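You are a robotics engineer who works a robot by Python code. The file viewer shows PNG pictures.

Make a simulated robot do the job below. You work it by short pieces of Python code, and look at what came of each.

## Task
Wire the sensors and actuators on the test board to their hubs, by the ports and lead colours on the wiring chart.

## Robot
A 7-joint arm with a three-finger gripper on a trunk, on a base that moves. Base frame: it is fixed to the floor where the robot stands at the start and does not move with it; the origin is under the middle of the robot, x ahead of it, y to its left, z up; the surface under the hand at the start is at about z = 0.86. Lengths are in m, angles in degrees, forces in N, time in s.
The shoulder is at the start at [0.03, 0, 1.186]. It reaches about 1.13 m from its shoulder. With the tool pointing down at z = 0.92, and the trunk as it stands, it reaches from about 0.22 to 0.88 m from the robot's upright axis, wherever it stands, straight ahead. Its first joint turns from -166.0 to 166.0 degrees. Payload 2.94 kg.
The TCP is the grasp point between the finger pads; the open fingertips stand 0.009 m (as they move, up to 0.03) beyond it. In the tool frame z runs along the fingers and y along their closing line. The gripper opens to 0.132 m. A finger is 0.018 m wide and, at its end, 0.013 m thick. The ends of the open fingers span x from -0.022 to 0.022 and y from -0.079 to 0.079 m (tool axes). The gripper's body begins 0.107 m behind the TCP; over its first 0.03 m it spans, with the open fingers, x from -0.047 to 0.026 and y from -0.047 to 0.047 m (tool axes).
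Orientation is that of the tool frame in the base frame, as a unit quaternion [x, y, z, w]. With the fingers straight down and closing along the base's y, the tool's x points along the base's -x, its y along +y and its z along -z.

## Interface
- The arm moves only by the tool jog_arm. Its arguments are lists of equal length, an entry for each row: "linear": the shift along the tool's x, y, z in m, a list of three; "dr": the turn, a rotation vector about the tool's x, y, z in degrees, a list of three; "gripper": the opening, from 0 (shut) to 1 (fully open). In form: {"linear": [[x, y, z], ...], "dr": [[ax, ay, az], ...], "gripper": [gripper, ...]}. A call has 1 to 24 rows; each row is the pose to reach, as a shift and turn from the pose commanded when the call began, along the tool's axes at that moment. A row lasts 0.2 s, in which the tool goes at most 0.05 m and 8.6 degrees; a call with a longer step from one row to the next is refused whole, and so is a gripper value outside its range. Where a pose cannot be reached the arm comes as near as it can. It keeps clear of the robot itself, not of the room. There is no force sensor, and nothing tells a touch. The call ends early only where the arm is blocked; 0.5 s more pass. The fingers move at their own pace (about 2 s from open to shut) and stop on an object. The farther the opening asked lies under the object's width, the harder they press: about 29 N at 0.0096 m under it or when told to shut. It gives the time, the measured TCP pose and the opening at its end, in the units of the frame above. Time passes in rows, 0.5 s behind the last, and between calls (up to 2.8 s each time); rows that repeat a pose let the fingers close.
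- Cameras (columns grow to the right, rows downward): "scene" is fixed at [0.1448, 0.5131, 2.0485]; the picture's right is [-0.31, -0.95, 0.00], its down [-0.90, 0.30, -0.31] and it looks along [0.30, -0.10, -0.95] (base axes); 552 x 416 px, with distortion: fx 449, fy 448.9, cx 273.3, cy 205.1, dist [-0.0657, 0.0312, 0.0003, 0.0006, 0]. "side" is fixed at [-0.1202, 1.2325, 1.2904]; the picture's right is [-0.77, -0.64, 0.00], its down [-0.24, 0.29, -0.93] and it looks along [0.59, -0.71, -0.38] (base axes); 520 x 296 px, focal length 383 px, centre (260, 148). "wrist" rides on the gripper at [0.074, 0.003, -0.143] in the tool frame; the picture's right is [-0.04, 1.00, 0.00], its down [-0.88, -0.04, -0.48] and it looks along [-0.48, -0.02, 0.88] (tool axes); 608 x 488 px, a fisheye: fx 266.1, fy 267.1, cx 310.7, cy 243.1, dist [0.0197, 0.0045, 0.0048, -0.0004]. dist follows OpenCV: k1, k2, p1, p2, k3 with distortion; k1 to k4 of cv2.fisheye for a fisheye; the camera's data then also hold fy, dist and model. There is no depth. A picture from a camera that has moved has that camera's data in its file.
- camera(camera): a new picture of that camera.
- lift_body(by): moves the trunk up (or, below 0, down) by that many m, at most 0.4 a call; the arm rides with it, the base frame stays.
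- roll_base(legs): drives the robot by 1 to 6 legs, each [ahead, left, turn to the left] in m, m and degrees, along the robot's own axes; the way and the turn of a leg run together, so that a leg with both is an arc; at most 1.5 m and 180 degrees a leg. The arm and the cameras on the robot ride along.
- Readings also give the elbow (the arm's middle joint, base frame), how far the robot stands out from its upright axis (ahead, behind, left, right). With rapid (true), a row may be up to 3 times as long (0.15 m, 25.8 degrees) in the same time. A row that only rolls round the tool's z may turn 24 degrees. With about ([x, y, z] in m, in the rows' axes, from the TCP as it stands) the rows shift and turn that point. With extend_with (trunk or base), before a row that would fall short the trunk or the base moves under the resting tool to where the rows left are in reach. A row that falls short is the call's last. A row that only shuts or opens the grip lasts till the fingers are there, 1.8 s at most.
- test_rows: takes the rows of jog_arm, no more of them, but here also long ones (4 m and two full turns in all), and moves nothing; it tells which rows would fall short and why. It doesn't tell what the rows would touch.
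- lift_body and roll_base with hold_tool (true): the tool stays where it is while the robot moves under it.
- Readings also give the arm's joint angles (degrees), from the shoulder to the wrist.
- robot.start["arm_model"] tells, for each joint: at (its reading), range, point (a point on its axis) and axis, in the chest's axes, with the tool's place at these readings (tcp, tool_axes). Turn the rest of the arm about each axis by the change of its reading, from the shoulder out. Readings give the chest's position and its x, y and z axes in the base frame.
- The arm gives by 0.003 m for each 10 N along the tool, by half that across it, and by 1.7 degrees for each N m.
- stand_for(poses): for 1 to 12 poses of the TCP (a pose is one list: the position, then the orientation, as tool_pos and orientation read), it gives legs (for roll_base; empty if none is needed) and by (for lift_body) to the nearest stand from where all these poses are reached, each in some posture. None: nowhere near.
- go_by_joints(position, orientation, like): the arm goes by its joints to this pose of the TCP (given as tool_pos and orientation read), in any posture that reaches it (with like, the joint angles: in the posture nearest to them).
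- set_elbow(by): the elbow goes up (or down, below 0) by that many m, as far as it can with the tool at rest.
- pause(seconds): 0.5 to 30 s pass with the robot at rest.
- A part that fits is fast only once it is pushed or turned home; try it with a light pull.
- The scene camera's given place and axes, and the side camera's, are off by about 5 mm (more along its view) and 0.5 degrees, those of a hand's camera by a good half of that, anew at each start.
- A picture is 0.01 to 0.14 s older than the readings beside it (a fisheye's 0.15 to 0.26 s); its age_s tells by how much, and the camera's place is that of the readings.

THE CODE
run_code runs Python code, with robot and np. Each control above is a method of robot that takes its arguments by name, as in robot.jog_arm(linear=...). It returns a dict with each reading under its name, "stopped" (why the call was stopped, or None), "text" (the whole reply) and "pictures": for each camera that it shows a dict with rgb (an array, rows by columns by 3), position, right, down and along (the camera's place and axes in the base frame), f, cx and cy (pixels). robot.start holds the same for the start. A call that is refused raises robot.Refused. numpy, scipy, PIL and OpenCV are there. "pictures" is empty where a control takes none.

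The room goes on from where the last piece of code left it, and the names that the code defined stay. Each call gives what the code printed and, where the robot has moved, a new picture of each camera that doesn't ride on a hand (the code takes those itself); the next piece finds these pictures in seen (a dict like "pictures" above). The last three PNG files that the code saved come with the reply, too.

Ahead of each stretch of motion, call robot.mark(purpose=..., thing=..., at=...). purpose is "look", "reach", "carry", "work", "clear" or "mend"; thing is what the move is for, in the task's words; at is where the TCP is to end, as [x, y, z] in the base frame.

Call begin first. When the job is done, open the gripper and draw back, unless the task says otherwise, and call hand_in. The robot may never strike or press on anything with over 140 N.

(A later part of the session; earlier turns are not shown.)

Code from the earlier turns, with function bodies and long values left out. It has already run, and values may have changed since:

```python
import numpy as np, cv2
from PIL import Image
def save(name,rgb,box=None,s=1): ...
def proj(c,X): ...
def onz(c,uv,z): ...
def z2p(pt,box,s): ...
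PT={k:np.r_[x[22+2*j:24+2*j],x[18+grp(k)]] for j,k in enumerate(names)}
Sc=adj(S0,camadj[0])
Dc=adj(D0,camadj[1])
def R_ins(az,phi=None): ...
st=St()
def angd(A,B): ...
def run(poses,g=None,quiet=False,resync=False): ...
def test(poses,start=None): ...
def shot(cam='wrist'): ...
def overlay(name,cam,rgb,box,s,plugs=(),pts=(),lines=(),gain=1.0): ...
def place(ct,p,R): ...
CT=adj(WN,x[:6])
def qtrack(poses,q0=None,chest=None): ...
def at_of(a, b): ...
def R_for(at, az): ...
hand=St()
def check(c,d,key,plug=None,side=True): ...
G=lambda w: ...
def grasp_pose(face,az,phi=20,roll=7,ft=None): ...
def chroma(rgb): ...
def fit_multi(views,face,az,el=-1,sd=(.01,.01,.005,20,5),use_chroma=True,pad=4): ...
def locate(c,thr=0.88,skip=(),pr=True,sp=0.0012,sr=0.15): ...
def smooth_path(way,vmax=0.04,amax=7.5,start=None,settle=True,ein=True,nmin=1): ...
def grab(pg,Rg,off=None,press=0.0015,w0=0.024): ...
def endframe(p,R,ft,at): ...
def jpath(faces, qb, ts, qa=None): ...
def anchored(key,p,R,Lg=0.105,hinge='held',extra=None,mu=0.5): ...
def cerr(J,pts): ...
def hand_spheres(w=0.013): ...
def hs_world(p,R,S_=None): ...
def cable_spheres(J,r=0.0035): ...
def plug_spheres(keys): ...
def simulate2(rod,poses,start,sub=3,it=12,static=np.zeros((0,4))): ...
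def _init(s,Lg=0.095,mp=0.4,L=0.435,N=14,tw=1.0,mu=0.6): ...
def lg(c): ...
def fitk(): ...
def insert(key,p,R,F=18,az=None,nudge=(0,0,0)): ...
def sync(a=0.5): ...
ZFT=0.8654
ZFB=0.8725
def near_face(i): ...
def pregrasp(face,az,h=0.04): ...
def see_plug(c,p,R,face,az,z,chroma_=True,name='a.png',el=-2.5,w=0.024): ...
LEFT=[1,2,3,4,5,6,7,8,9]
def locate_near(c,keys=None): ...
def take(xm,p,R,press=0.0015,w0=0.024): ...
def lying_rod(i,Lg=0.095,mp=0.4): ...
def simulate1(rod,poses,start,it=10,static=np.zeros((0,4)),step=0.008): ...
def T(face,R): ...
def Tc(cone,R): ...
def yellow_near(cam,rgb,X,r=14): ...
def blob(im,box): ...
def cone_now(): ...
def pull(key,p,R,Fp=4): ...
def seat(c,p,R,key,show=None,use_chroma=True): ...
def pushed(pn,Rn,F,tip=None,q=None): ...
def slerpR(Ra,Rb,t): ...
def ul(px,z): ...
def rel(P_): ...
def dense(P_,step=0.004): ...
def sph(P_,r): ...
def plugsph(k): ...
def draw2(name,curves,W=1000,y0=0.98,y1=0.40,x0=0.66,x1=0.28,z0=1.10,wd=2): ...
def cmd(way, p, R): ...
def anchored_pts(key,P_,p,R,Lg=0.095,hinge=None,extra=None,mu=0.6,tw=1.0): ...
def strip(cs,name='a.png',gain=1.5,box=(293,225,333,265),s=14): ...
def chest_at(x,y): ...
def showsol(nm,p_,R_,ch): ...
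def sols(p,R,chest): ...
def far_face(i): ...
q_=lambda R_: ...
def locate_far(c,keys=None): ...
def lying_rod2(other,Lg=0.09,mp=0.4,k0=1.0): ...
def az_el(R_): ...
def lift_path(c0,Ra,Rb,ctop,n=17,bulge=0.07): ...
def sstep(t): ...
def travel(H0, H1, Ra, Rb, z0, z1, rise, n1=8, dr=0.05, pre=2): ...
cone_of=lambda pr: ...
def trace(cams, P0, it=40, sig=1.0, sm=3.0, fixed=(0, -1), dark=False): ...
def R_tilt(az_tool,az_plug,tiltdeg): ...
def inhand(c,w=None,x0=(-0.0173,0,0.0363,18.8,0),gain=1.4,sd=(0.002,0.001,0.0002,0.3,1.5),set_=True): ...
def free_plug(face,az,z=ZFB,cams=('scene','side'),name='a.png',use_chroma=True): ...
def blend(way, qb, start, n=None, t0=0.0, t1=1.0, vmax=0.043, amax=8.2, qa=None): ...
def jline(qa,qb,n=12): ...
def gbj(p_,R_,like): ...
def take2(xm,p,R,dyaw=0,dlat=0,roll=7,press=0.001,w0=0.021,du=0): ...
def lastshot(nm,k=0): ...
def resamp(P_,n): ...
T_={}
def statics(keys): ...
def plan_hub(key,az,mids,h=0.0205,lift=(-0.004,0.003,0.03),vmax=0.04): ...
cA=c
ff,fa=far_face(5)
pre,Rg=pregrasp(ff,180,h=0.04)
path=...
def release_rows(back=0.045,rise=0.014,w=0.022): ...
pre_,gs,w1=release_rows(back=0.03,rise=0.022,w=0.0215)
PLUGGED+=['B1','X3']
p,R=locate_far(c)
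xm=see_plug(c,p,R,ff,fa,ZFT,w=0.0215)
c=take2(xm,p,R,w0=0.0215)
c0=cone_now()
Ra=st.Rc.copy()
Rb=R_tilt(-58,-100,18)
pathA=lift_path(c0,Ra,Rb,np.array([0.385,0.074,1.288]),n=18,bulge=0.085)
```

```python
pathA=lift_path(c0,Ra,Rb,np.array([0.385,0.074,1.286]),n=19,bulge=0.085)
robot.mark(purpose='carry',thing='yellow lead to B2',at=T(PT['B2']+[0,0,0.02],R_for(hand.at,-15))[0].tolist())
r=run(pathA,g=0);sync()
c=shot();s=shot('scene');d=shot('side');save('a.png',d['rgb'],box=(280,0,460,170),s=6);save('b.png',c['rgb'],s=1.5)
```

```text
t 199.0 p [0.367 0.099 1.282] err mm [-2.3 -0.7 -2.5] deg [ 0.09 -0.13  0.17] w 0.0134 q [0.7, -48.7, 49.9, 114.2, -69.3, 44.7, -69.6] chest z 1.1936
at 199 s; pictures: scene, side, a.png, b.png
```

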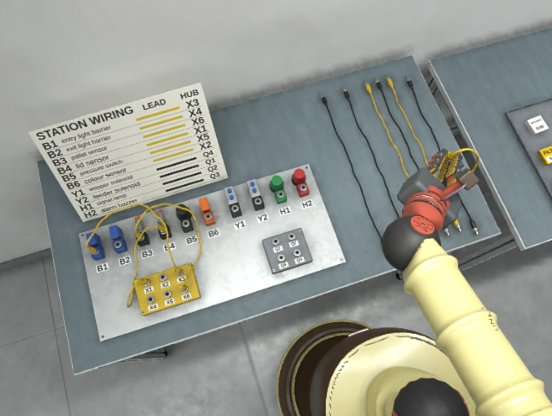

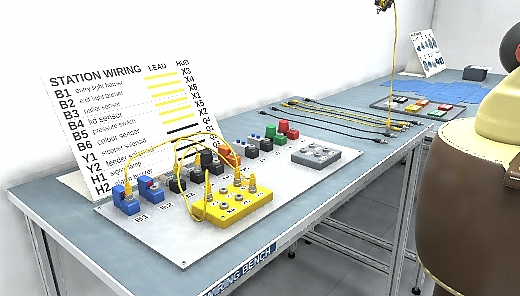

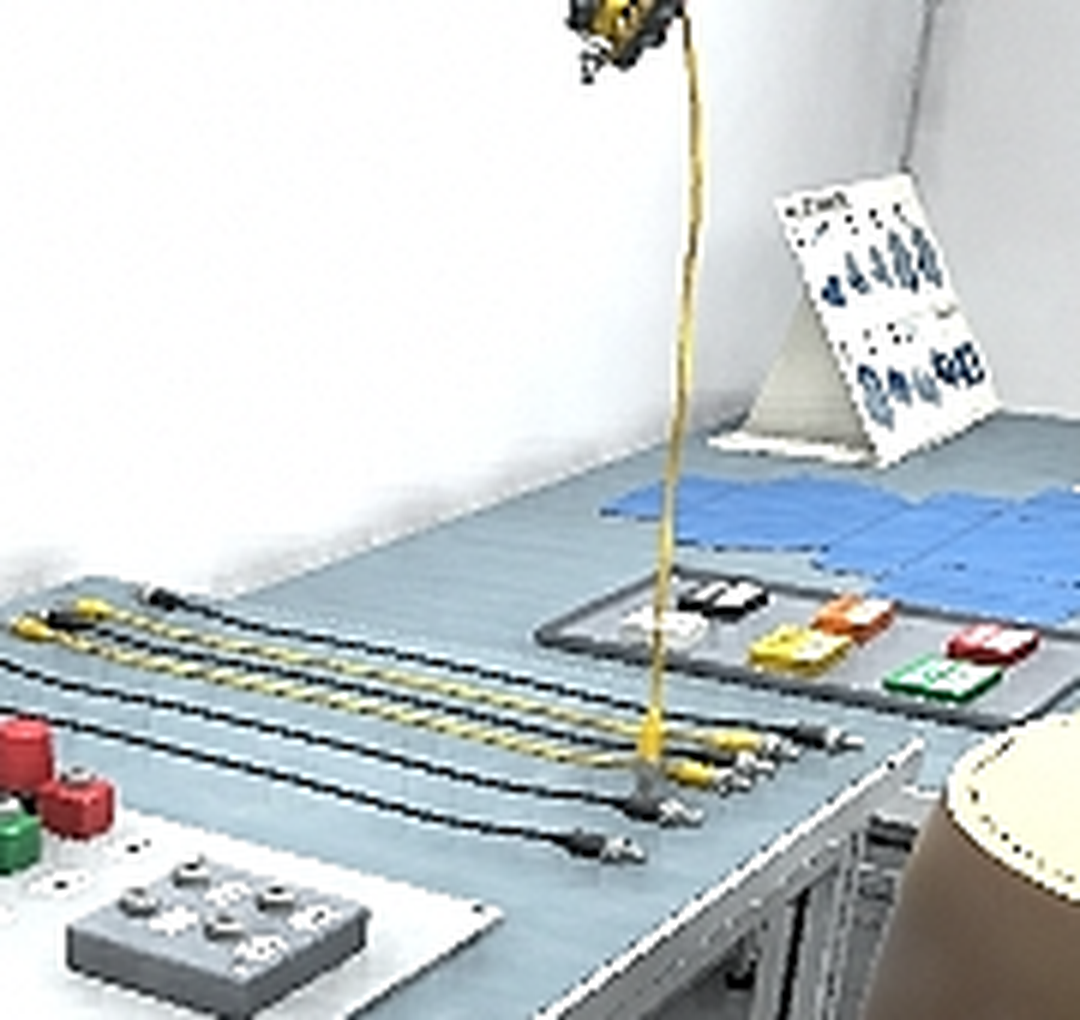

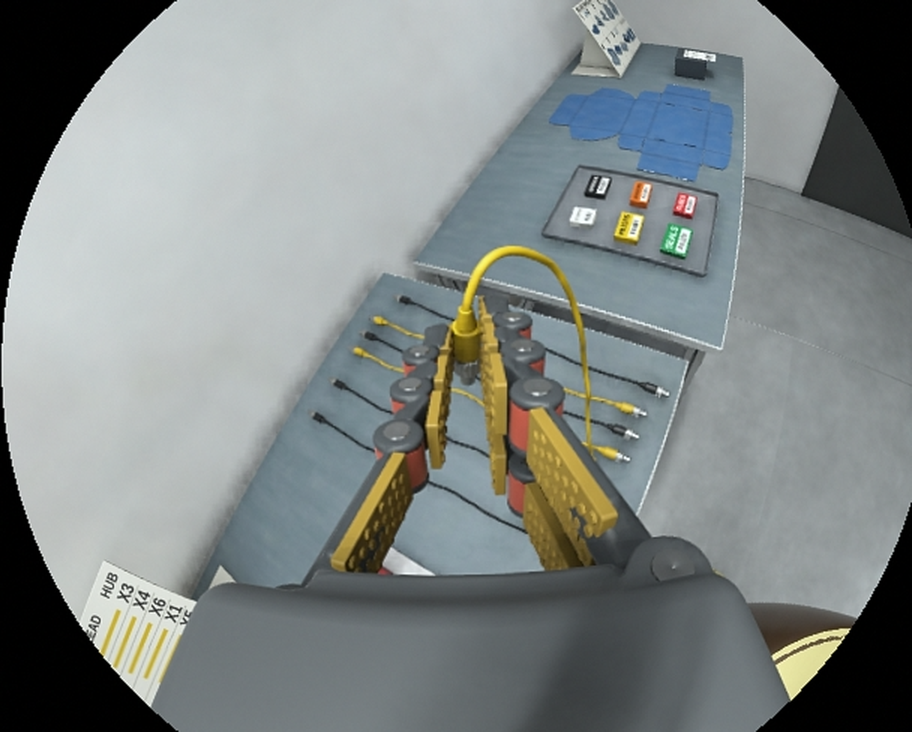

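```python
d=shot('side');ud=blob(d['rgb'],(380,115,394,127));print(ud,onz(Dc,ud[None],.857+.033),cone_now())
H0=onz(Dc,ud[None],.857+.033)[0][:2]
def travel2(H0,H1,Ra,Rb,z0,z1,rise,dr,n1=9,pre=2):
    v=np.convolve(np.ones(n1),np.ones(6));ts=np.cumsum(v)/v.sum();n=len(ts);c0=cone_now();out=[];ca=np.r_[H0,z0]-dr
    for k in range(pre):out.append(Tc(c0+(ca-c0)*(k+1)/pre,Ra))
    for k,t in enumerate(ts):
        z=z0+(z1+0.012-z0)*t+rise*min(sstep((k+1)/4.5),sstep((n-1-k)/3.5))
        out.append(Tc(np.r_[np.array(H0)+(np.array(H1)-H0)*t,z]-dr,slerpR(Ra,Rb,t)))
    return out+[Tc(np.r_[H1,z1]-dr,Rb)]
dr=np.array([-0.005,-0.048,0]);Rb=R_tilt(-55,-98,18)
pathB=travel2(H0,(0.470,0.39),st.Rc,Rb,1.288,1.293,0.07,dr,n1=9,pre=2)
print(len(pathB),max(np.linalg.norm(a[0]-b[0]) for a,b in zip(pathB,pathB[1:])));print(np.round([cone_of(x) for x in pathB],3));print(test(pathB))
```

```text
[388. 122.] [[0.338 0.014 0.89 ]] [0.384 0.074 1.285]
17 0.044182945777470096
[[0.363 0.068 1.286]
 [0.343 0.062 1.288]
 [0.345 0.069 1.297]
 [0.35  0.083 1.318]
 [0.358 0.104 1.342]
 [0.367 0.132 1.359]
 [0.38  0.166 1.363]
 [0.394 0.208 1.365]
 [0.409 0.25  1.366]
 [0.424 0.292 1.368]
 [0.438 0.334 1.37 ]
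 [0.451 0.368 1.372]
 [0.46  0.396 1.369]
 [0.468 0.417 1.347]
 [0.473 0.431 1.319]
 [0.475 0.438 1.305]
 [0.475 0.438 1.293]]
every row is in reach
at 199 s; pictures: scene, side
```

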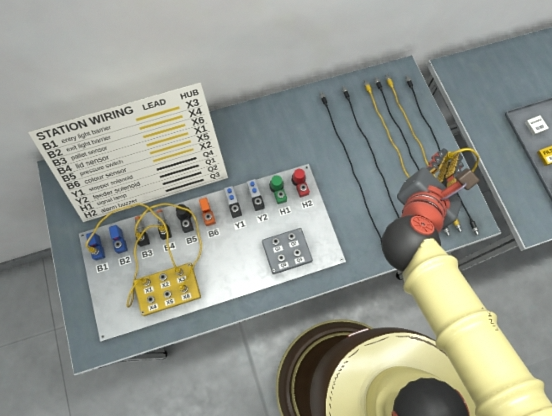

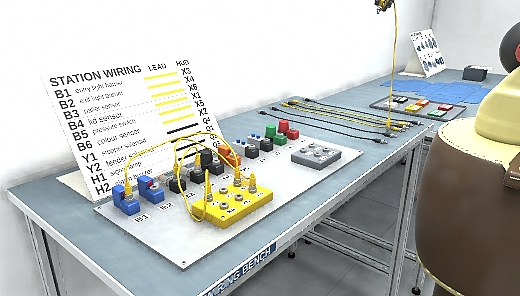

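```python
dr=np.array([-0.025,-0.046,0]);Rb=R_tilt(-52,-95,18)
pathB=travel2(cone_now()[:2]+dr[:2],(0.468,0.39),st.Rc,Rb,1.288,1.291,0.07,dr,n1=9,pre=0)
r=run(pathB,g=0);sync()
c=shot();s=shot('scene');d=shot('side');save('a.png',d['rgb'],box=(180,0,400,200),s=5);save('b.png',s['rgb'],box=(170,150,350,300),s=6)
```

```text
t 202.6 p [0.475 0.46  1.289] err mm [-0.3  0.2  0.4] deg [-0.19  0.   -0.26] w 0.0134 q [-43.7, -12.6, 44.0, 84.7, -61.3, 76.4, -52.1] chest z 1.1894
at 203 s; pictures: scene, side, a.png, b.png
```

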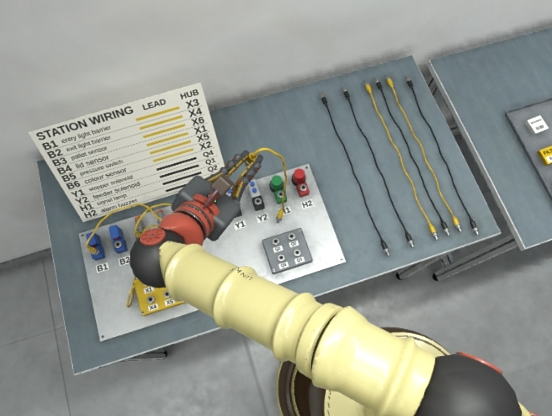

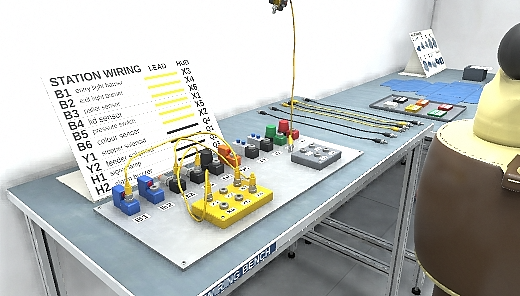

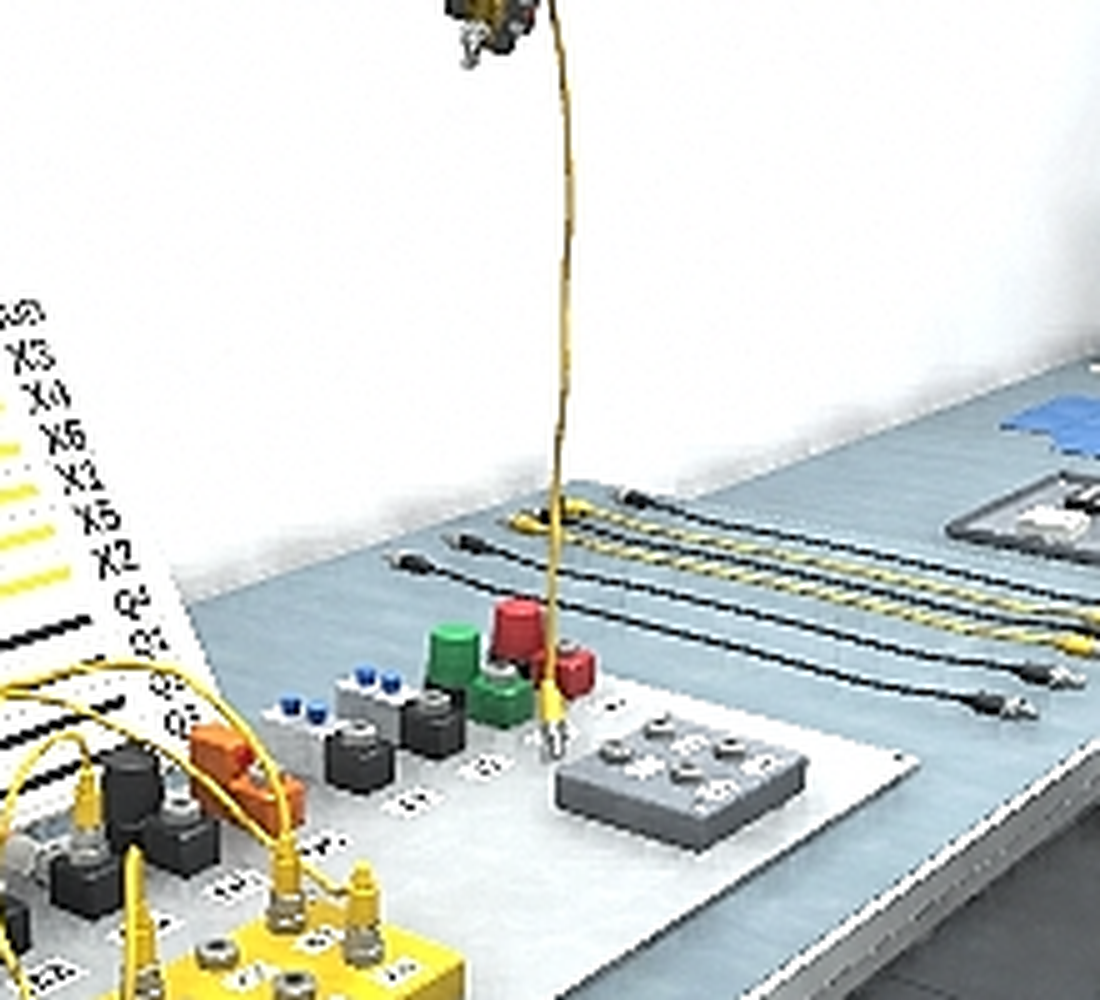

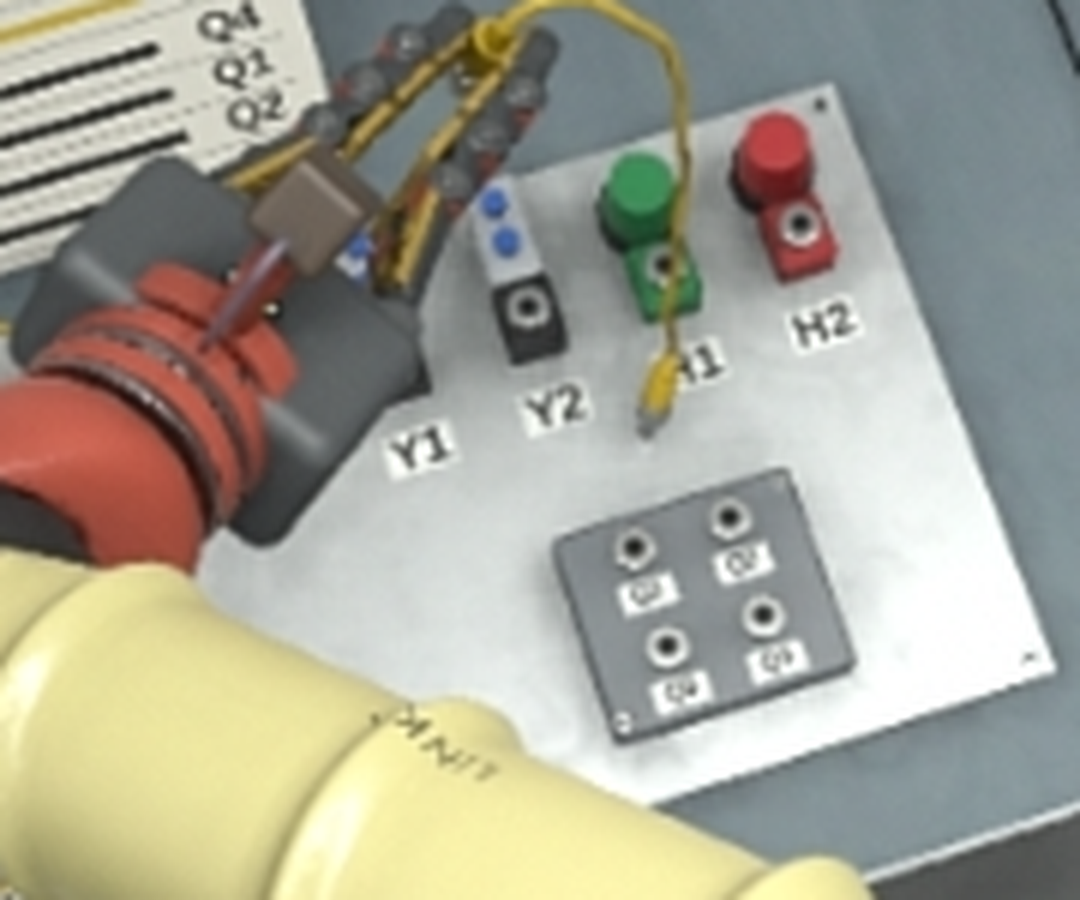

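```python
x=inhand(c);Rd=R_for(hand.at,-22)
way=[Tc((0.482,0.495,1.289),R_tilt(-52,-95,18)),Tc((0.474,0.565,1.228),R_tilt(-48,-95,15)),Tc((0.474,0.68,1.135),R_tilt(-38,-95,8)),Tc((0.508,0.795,1.04),R_tilt(-25,-95,1)),T(PT['B2']+[-0.003,0,0.045],Rd),T(PT['B2']+[0,-0.001,0.021],Rd)]
pathC=smooth_path(way,vmax=0.04);print(len(pathC),test(pathC))
r=run(pathC,g=0);sync()
c=shot();s=shot('scene');d=shot('side');x=inhand(c);p,R=check(c,d,'B2',side=False);save('c.png',c['rgb'],s=2);save('b.png',s['rgb'],box=(70,170,330,330),s=4)
```

```text
in hand [-0.018 -0.001  0.036 19.307  2.12 ] 20.5
17 every row is in reach
t 208.5 p [0.506 0.827 0.951] err mm [0.8 0.8 0.3] deg [0.01 0.1  0.11] w 0.0128 q [-63.9, 46.1, 39.7, 49.7, -79.0, 73.5, -48.8] chest z 1.1785
in hand [-0.018 -0.001  0.036 19.034  1.642] 19.7
  locate ['B2', 'B5', 'B6', 'Q1', 'X5', 'Y1', 'Y2'] d mm [-1.   1.5 -0.5] deg [-0.09 -0.09 -0.21] max res px 0.11 | true-cmd [-1.9  0.8 -0.8] [-0.14  0.   -0.19]
tip-socket mm [-2.  -0.4  7.2] axis [0.5 0.5]
at 209 s; pictures: scene, side, a.png, c.png, b.png
```

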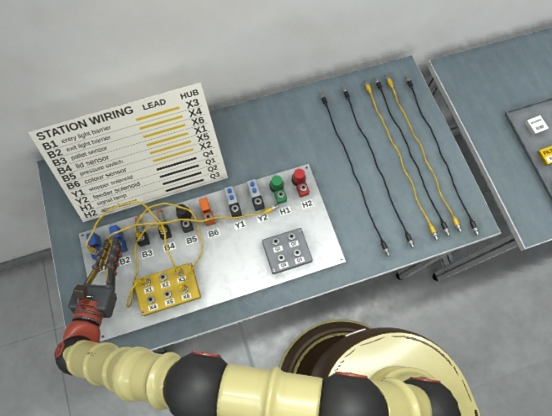

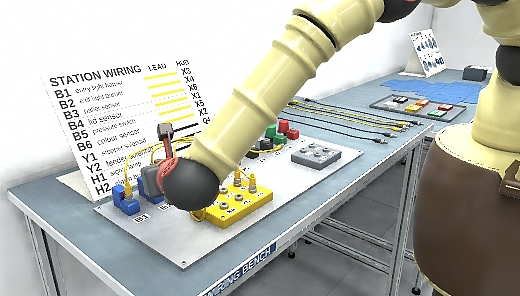

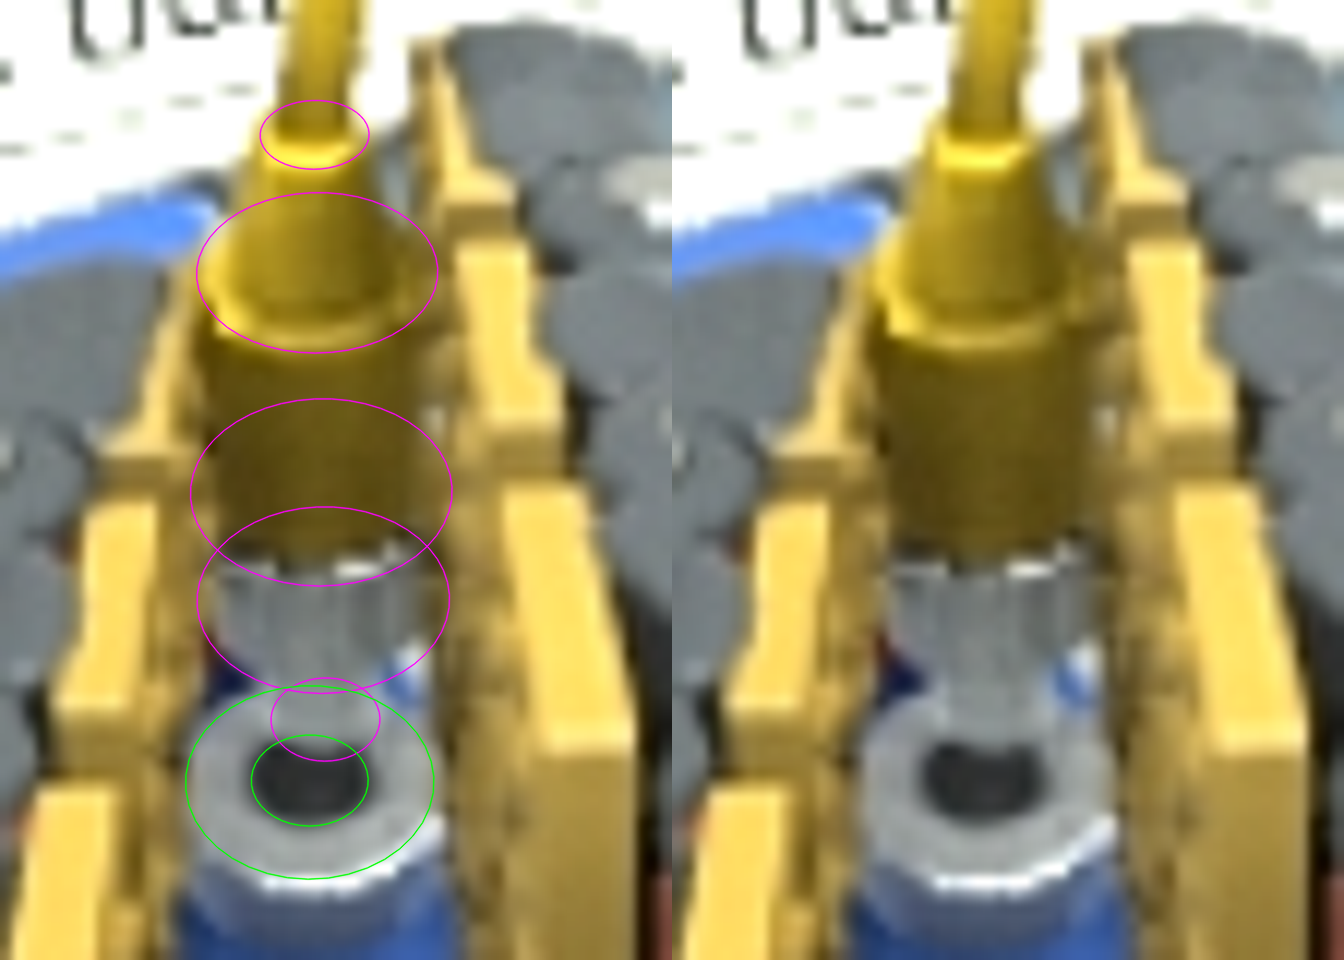

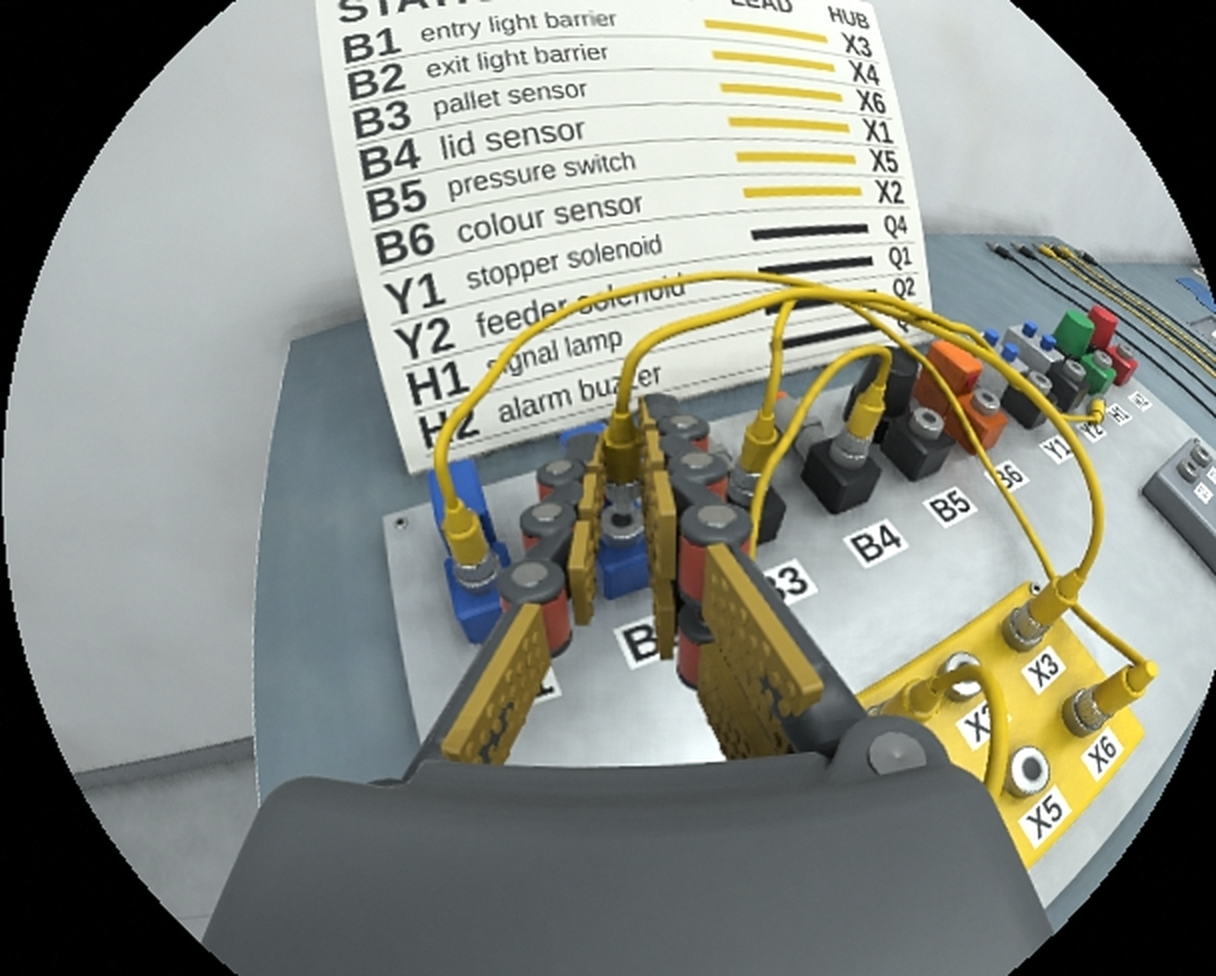

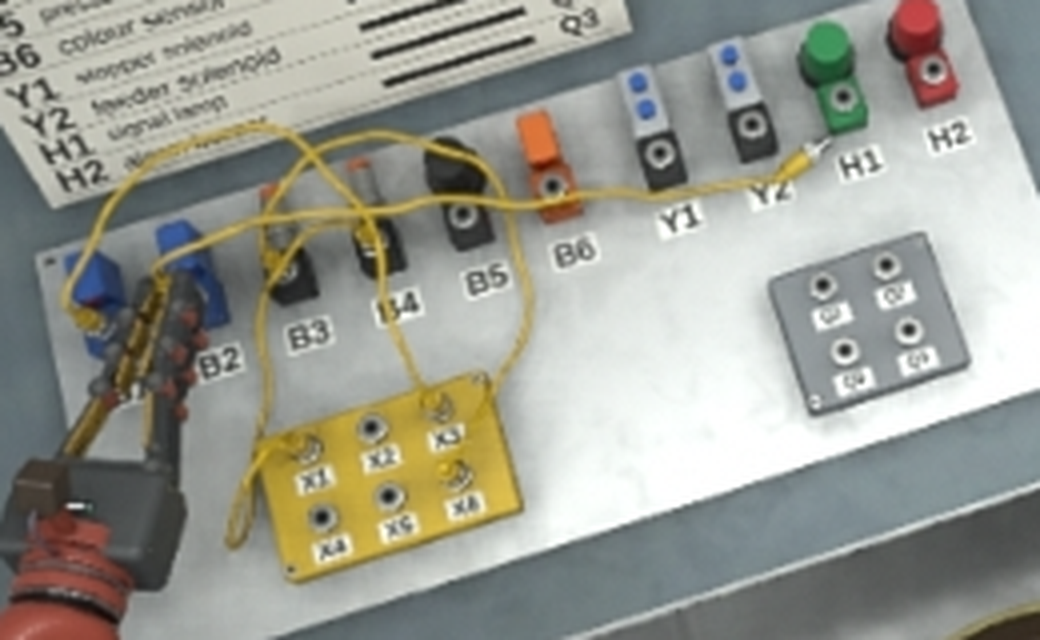

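```python
hand.ft=np.array([-0.0181,-0.0006,0.0363]);hand.at=at_of(19.0,1.0);p,R=check(c,d,'B2',side=False)
r=insert('B2',p,R,F=13,az=-22)
c=shot();p,R=check(c,None,'B2',side=False)
```

```text
locate ['B2', 'B5', 'B6', 'Q1', 'X5', 'Y1', 'Y2'] d mm [-1.   1.5 -0.5] deg [-0.09 -0.09 -0.21] max res px 0.11 | true-cmd [-1.9  0.8 -0.8] [-0.14  0.   -0.19]
tip-socket mm [-2.  -0.6  7.5] axis [0.7 1.1]
t 211.2 p [0.506 0.827 0.93 ] err mm [-0.3  1.8 10.1] deg [-0.24 -1.37 -0.05] w 0.0128 q [-63.8, 49.3, 39.4, 47.8, -79.9, 73.5, -46.5] chest z 1.1788
tilt change [-2.  -2.2]
  locate ['B5', 'B6'] d mm [-0.5  0.5 -1.2] deg [ 0.08  0.01 -0.05] max res px 0.05 | true-cmd [-1.6  1.2  8.8] [-0.14 -1.3  -0.09]
tip-socket mm [ -0.3  -0.3 -13.2] axis [-0.3  0. ]
at 211 s; pictures: scene, side, a.png
```

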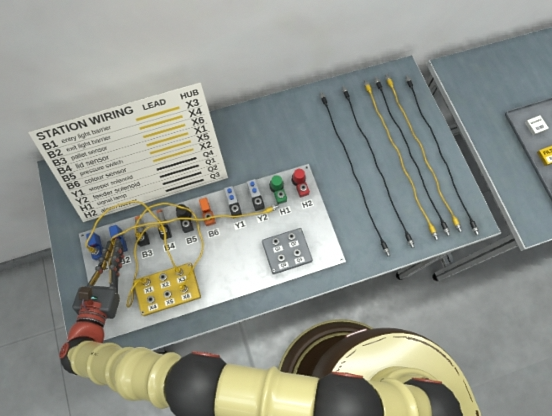

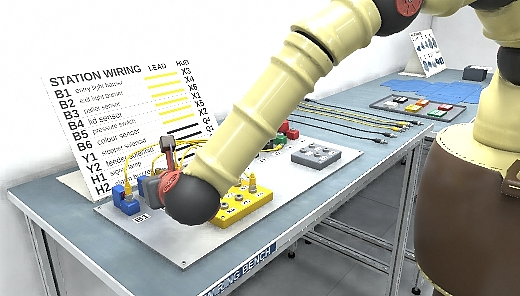

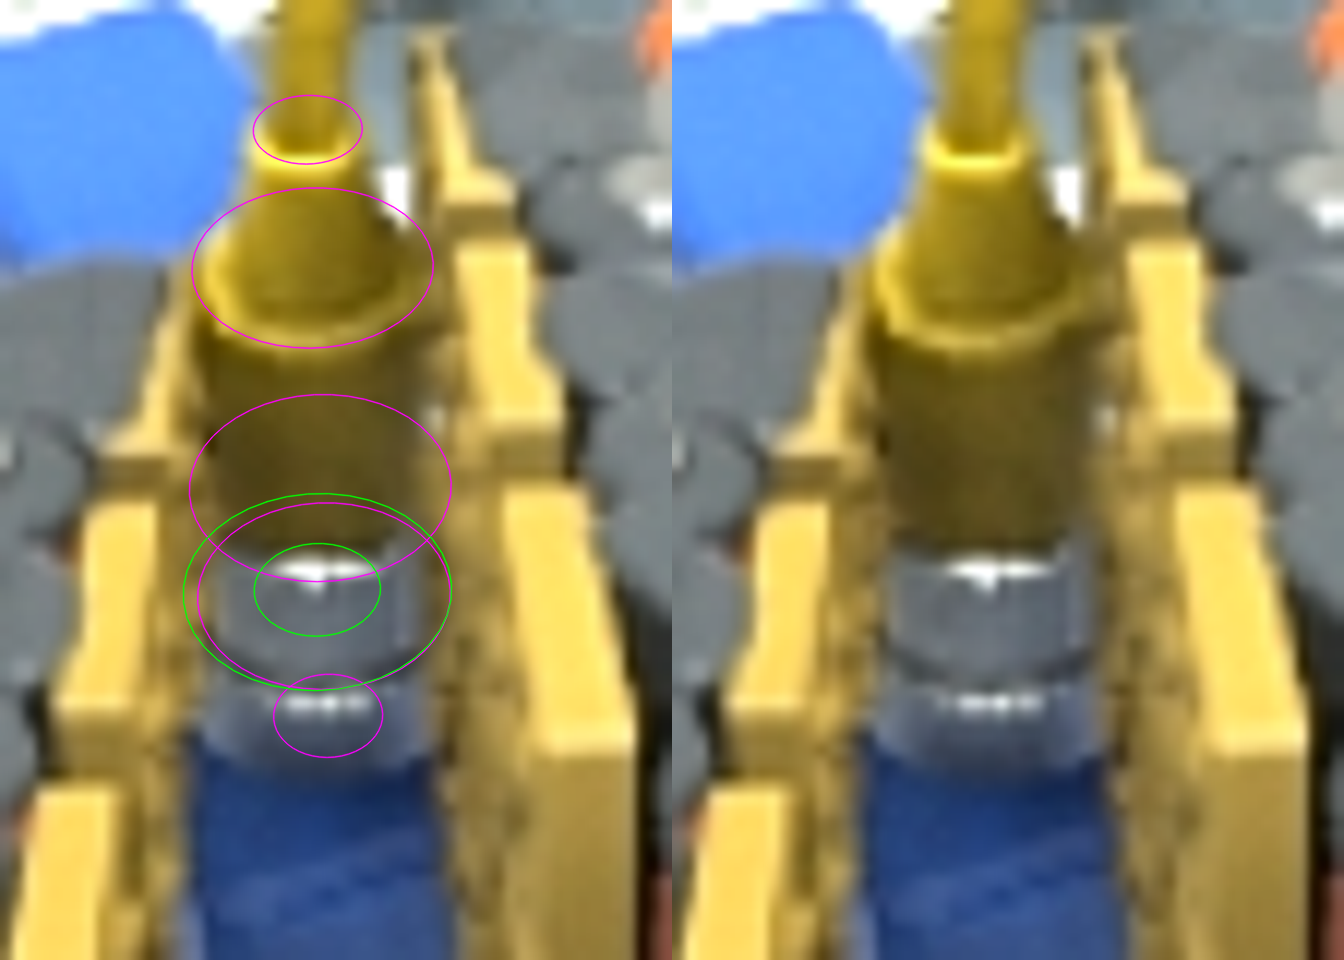

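```python
cA=c;r=pull('B2',p,R,Fp=4)
c=shot();p,R=check(c,None,'B2',side=False);strip([cA,c],name='c.png');s=shot('scene')
f_=onz(Sc,z2p((815,150),(70,170,330,330),4)[None],ZFB)[0];xs=free_plug(f_,112,cams=('scene',))
save('b.png',s['rgb'],box=(170,180,300,260),s=10)
```

```text
t 212.4 p [0.506 0.827 0.93 ] err mm [-1.3  0.6 -2.5] deg [ 0.12  0.3  -0.15] w 0.0128 q [-63.8, 47.8, 40.1, 49.0, -80.0, 73.1, -45.6] chest z 1.1796
tilt change [1. 1.]
  locate ['B5', 'B6'] d mm [-0.2  0.6 -0.5] deg [-0.01  0.01 -0.02] max res px 0.08 | true-cmd [-2.6 -0.2 -3.3] [ 0.13  0.31 -0.05]
tip-socket mm [ -0.3  -0.5 -12.6] axis [-0.  -0.3]
free plug [ 0.51   0.392  0.873 98.321 -2.5  ] 7.5
at 212 s; pictures: scene, side, c.png, a.png, b.png
```

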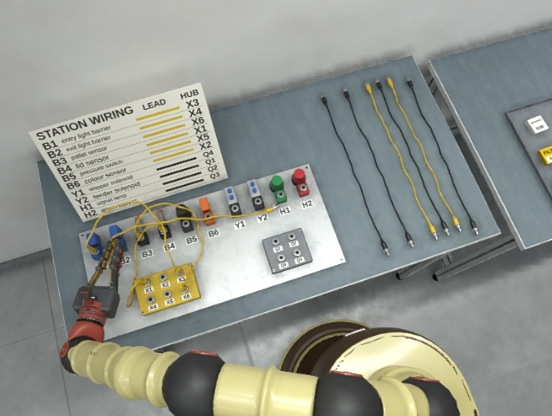

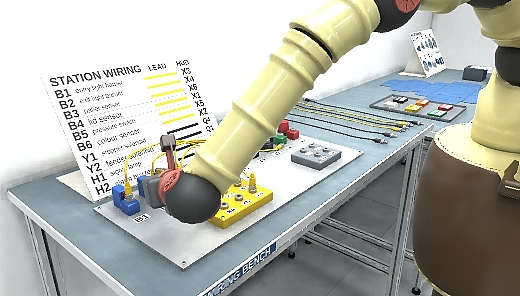

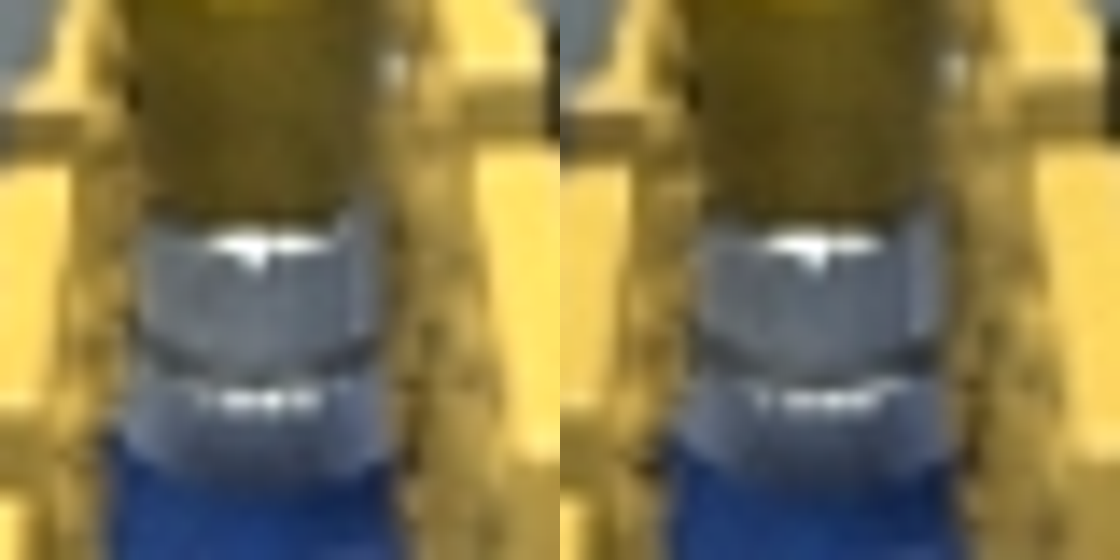

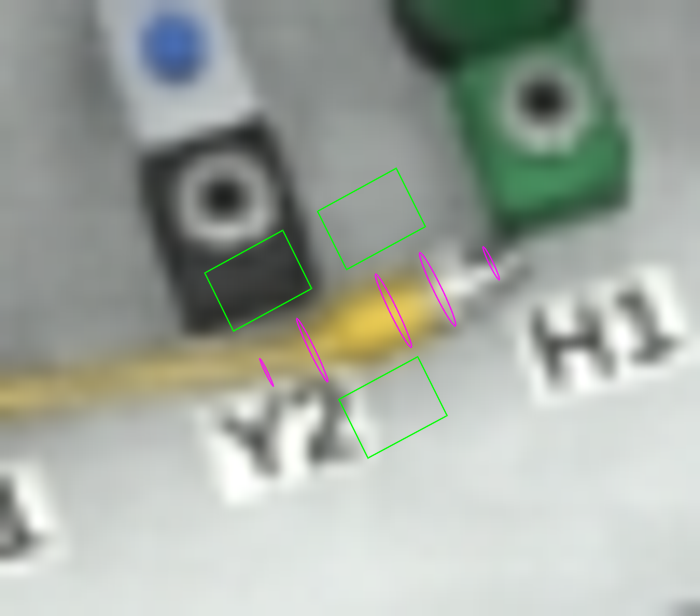

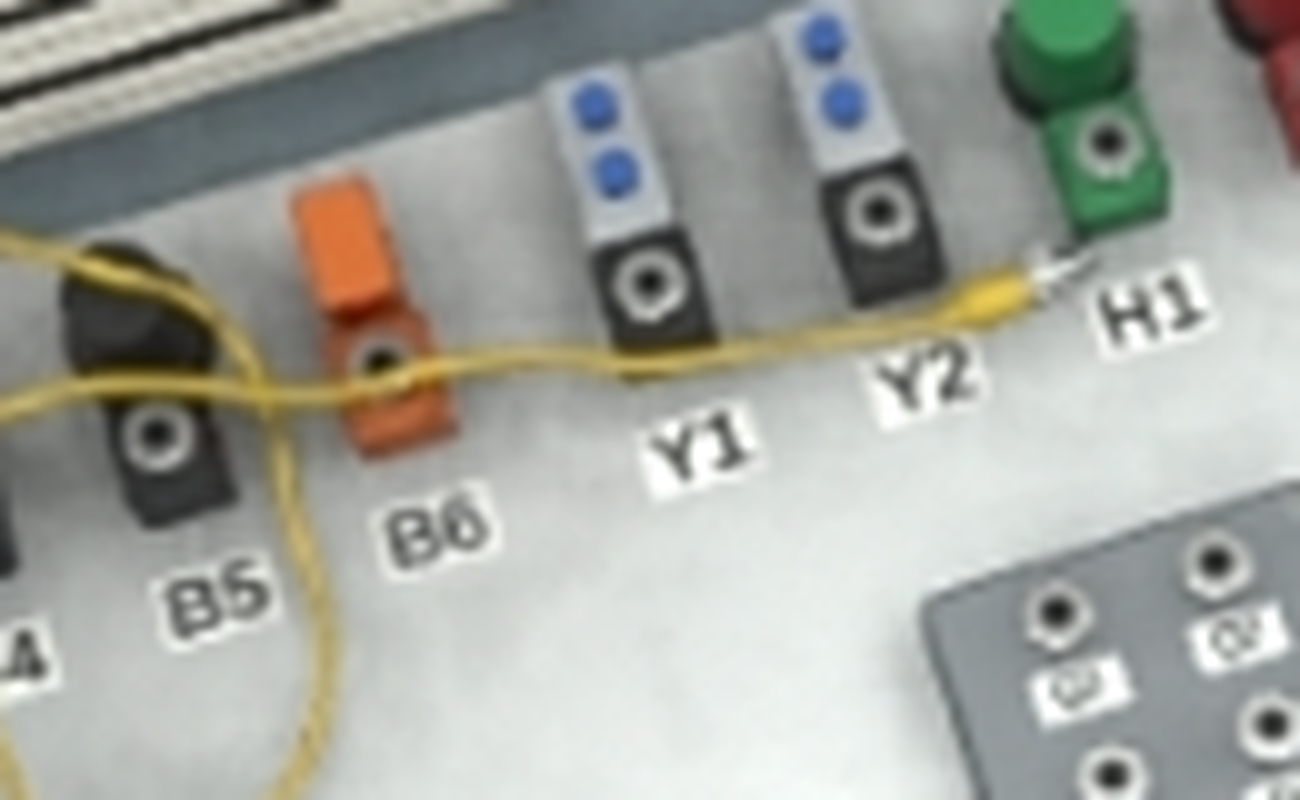

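```python
pre_,gs,w1=release_rows(back=0.035,rise=0.012,w=0.021)
path=smooth_path([w1],vmax=0.03,start=st.neutral)
robot.mark(purpose='clear',thing='plug in B2',at=w1[0].tolist())
r=run(pre_+path,g=gs+[G(0.021)]*len(path));sync();PLUGGED+=['B2']
c=shot();p,R=locate(c,thr=0.8)
def seats(c,p,R,keys,name='a.png',uc=True):
    cam=place(CT,p,R);ims=[]
    for k in keys:
        g_=seat(c,p,R,k,use_chroma=uc and k[0]=='B');u=proj(cam,PT[k]+[0,0,.012])[0].astype(int);box=(u[0]-20,u[1]-30,u[0]+20,u[1]+26)
        ims.append(np.vstack([overlay(None,cam,c['rgb'],box,9,gain=1.3),overlay(None,cam,c['rgb'],box,9,[(PT[k],np.array([0,0,1.]))],gain=1.3)]))
    Image.fromarray(np.hstack(ims)).save(name)
seats(c,p,R,['B1','B2','B4','X3','X6']);save('b.png',c['rgb'],s=2)
```

```text
t 213.9 p [0.473 0.838 0.94 ] err mm [-2.  -1.2 -1.1] deg [-0.15 -0.21  0.39] w 0.0207 q [-66.7, 46.6, 40.0, 50.1, -78.3, 75.2, -45.7] chest z 1.179
  locate ['B5', 'B6', 'Q1', 'Q2', 'X2', 'X5', 'Y1', 'Y2'] d mm [-0.3  2.8  1. ] deg [ 0.05 -0.06 -0.05] max res px 0.47 | true-cmd [-2.2  1.4  0.7] [-0.08 -0.16  0.11]
B1 gap mm -0.52 rms 18.6
B2 gap mm 0.01 rms 14.4
B4 gap mm 1.2 rms 14.2
X3 gap mm 0.07 rms 24.6
X6 gap mm -0.35 rms 29.8
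at 214 s; pictures: scene, side, a.png, b.png
```

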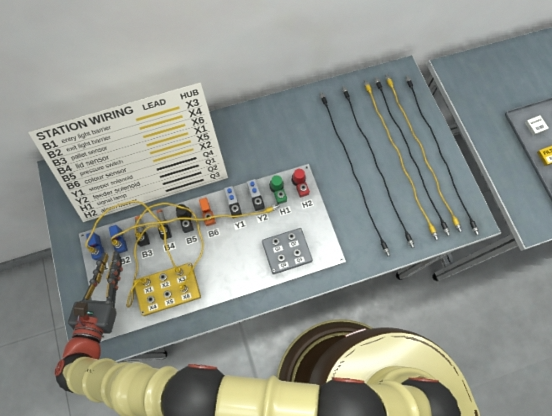

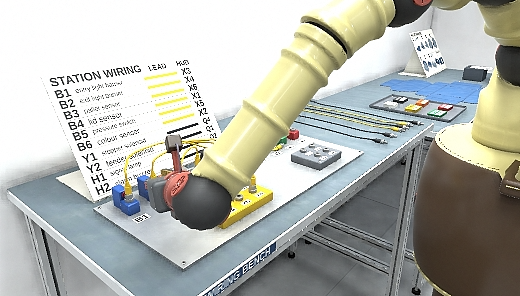

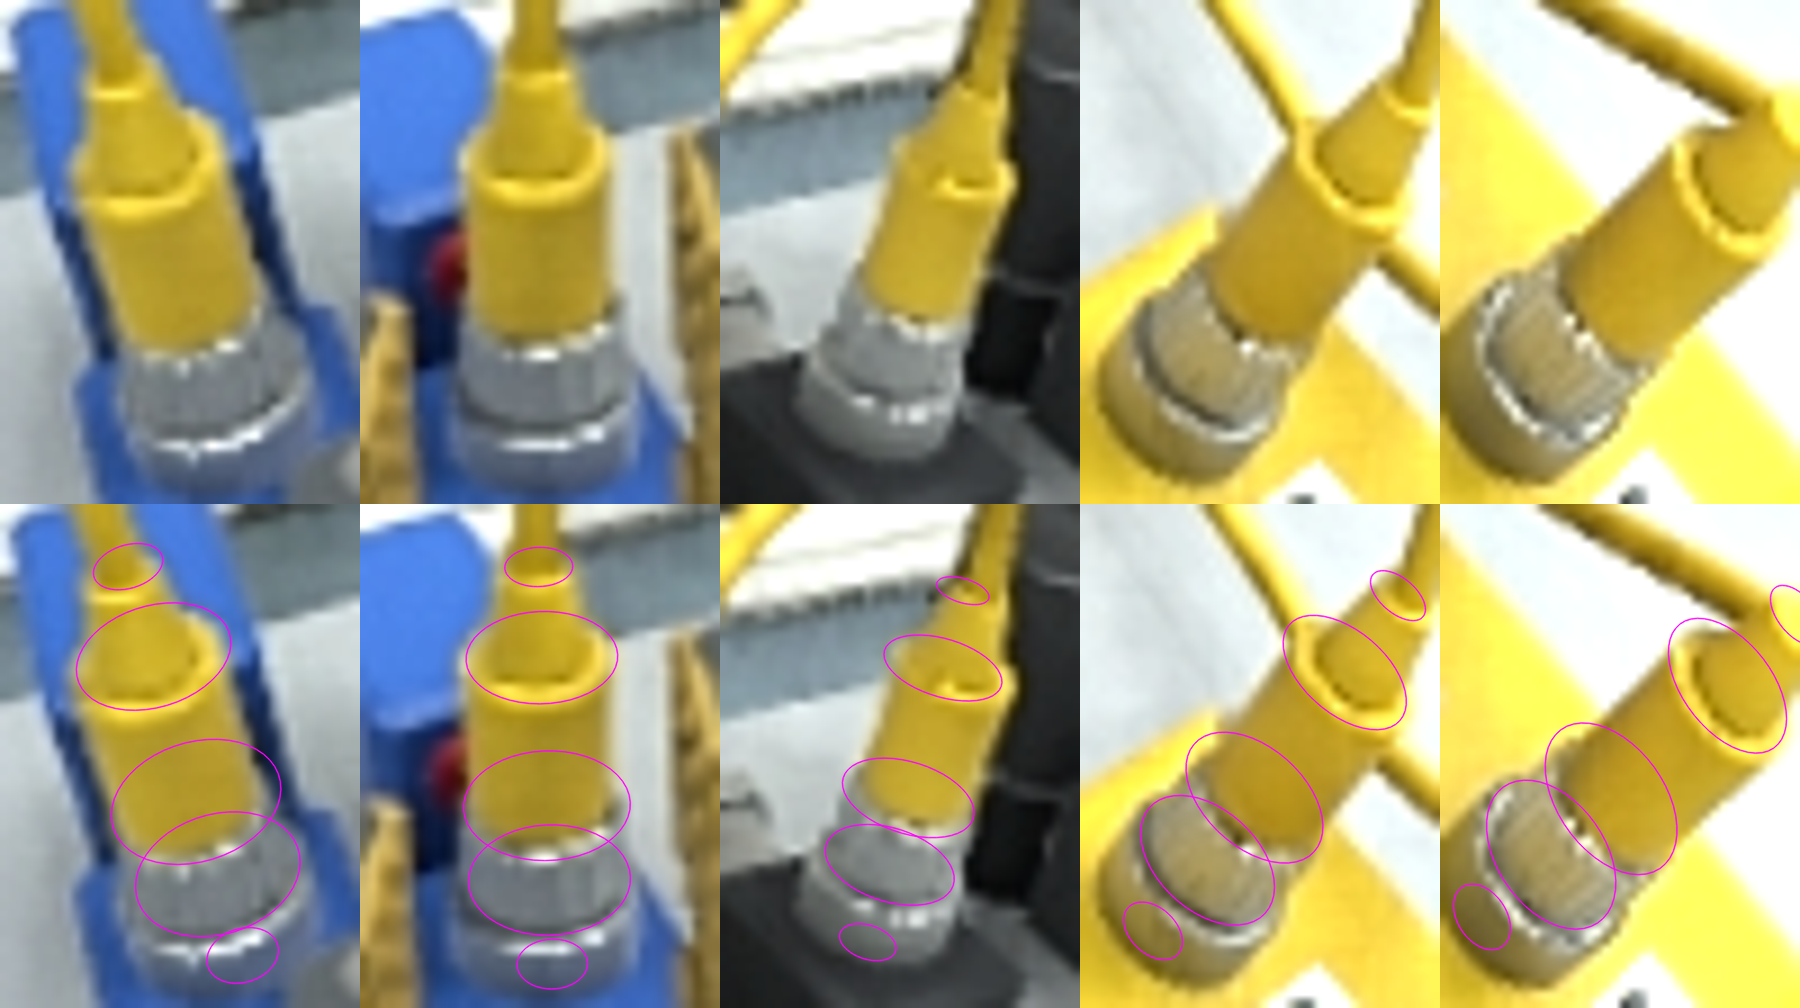

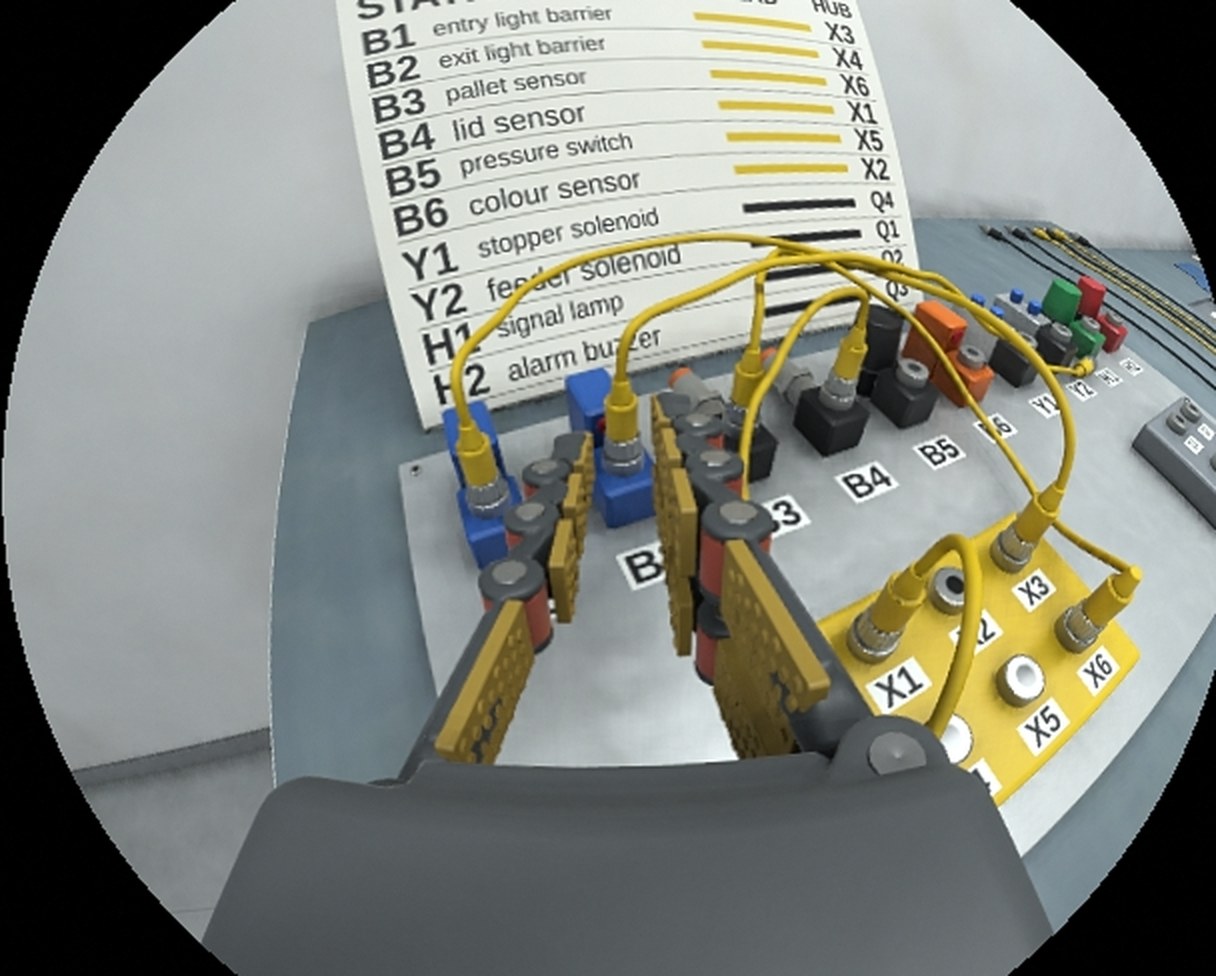

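```python
up=(np.array([0.39,0.80,1.16]),R_ins(-36,40))
path=smooth_path([(st.pc+[-0.02,0.012,0.05],st.Rc),up],vmax=0.046)
robot.mark(purpose='reach',thing='free plug of the yellow lead in B2',at=[0.48,0.43,0.9])
r=run(path);sync()
s=shot('scene');d=shot('side');cams=[(Sc,s['rgb']),(Dc,d['rgb'])]
G5=[(0.532,0.816,.9375),(0.535,0.805,.972),(0.535,0.76,.992),(0.53,0.69,.99),(0.527,0.62,.955),(0.52,0.55,.912),(0.508,0.49,.88),(0.505,0.429,.871)]
P_=trace(cams,resamp(G5,13),sig=1.6,it=25);T_[5]=trace(cams,P_,sig=1.0,it=25);print(np.round(T_[5],3));L_=[dense(T_[5])]
overlay('a.png',Sc,s['rgb'],(90,180,300,280),6,lines=L_);overlay('b.png',Dc,d['rgb'],(130,115,310,215),7,lines=L_)
```

```text
t 216.0 p [0.39  0.799 1.161] err mm [ 0.  -1.   1.5] deg [-0.14 -0.12 -0.17] w 0.0204 q [-67.3, 23.3, 31.8, 60.5, -48.8, 83.2, -61.8] chest z 1.1786
[[0.532 0.816 0.938]
 [0.532 0.8   0.965]
 [0.535 0.768 0.972]
 [0.535 0.737 0.979]
 [0.53  0.698 0.975]
 [0.527 0.666 0.968]
 [0.53  0.632 0.949]
 [0.523 0.6   0.933]
 [0.517 0.564 0.924]
 [0.519 0.529 0.908]
 [0.513 0.5   0.891]
 [0.51  0.469 0.884]
 [0.505 0.429 0.871]]
at 216 s; pictures: scene, side, a.png, b.png
```

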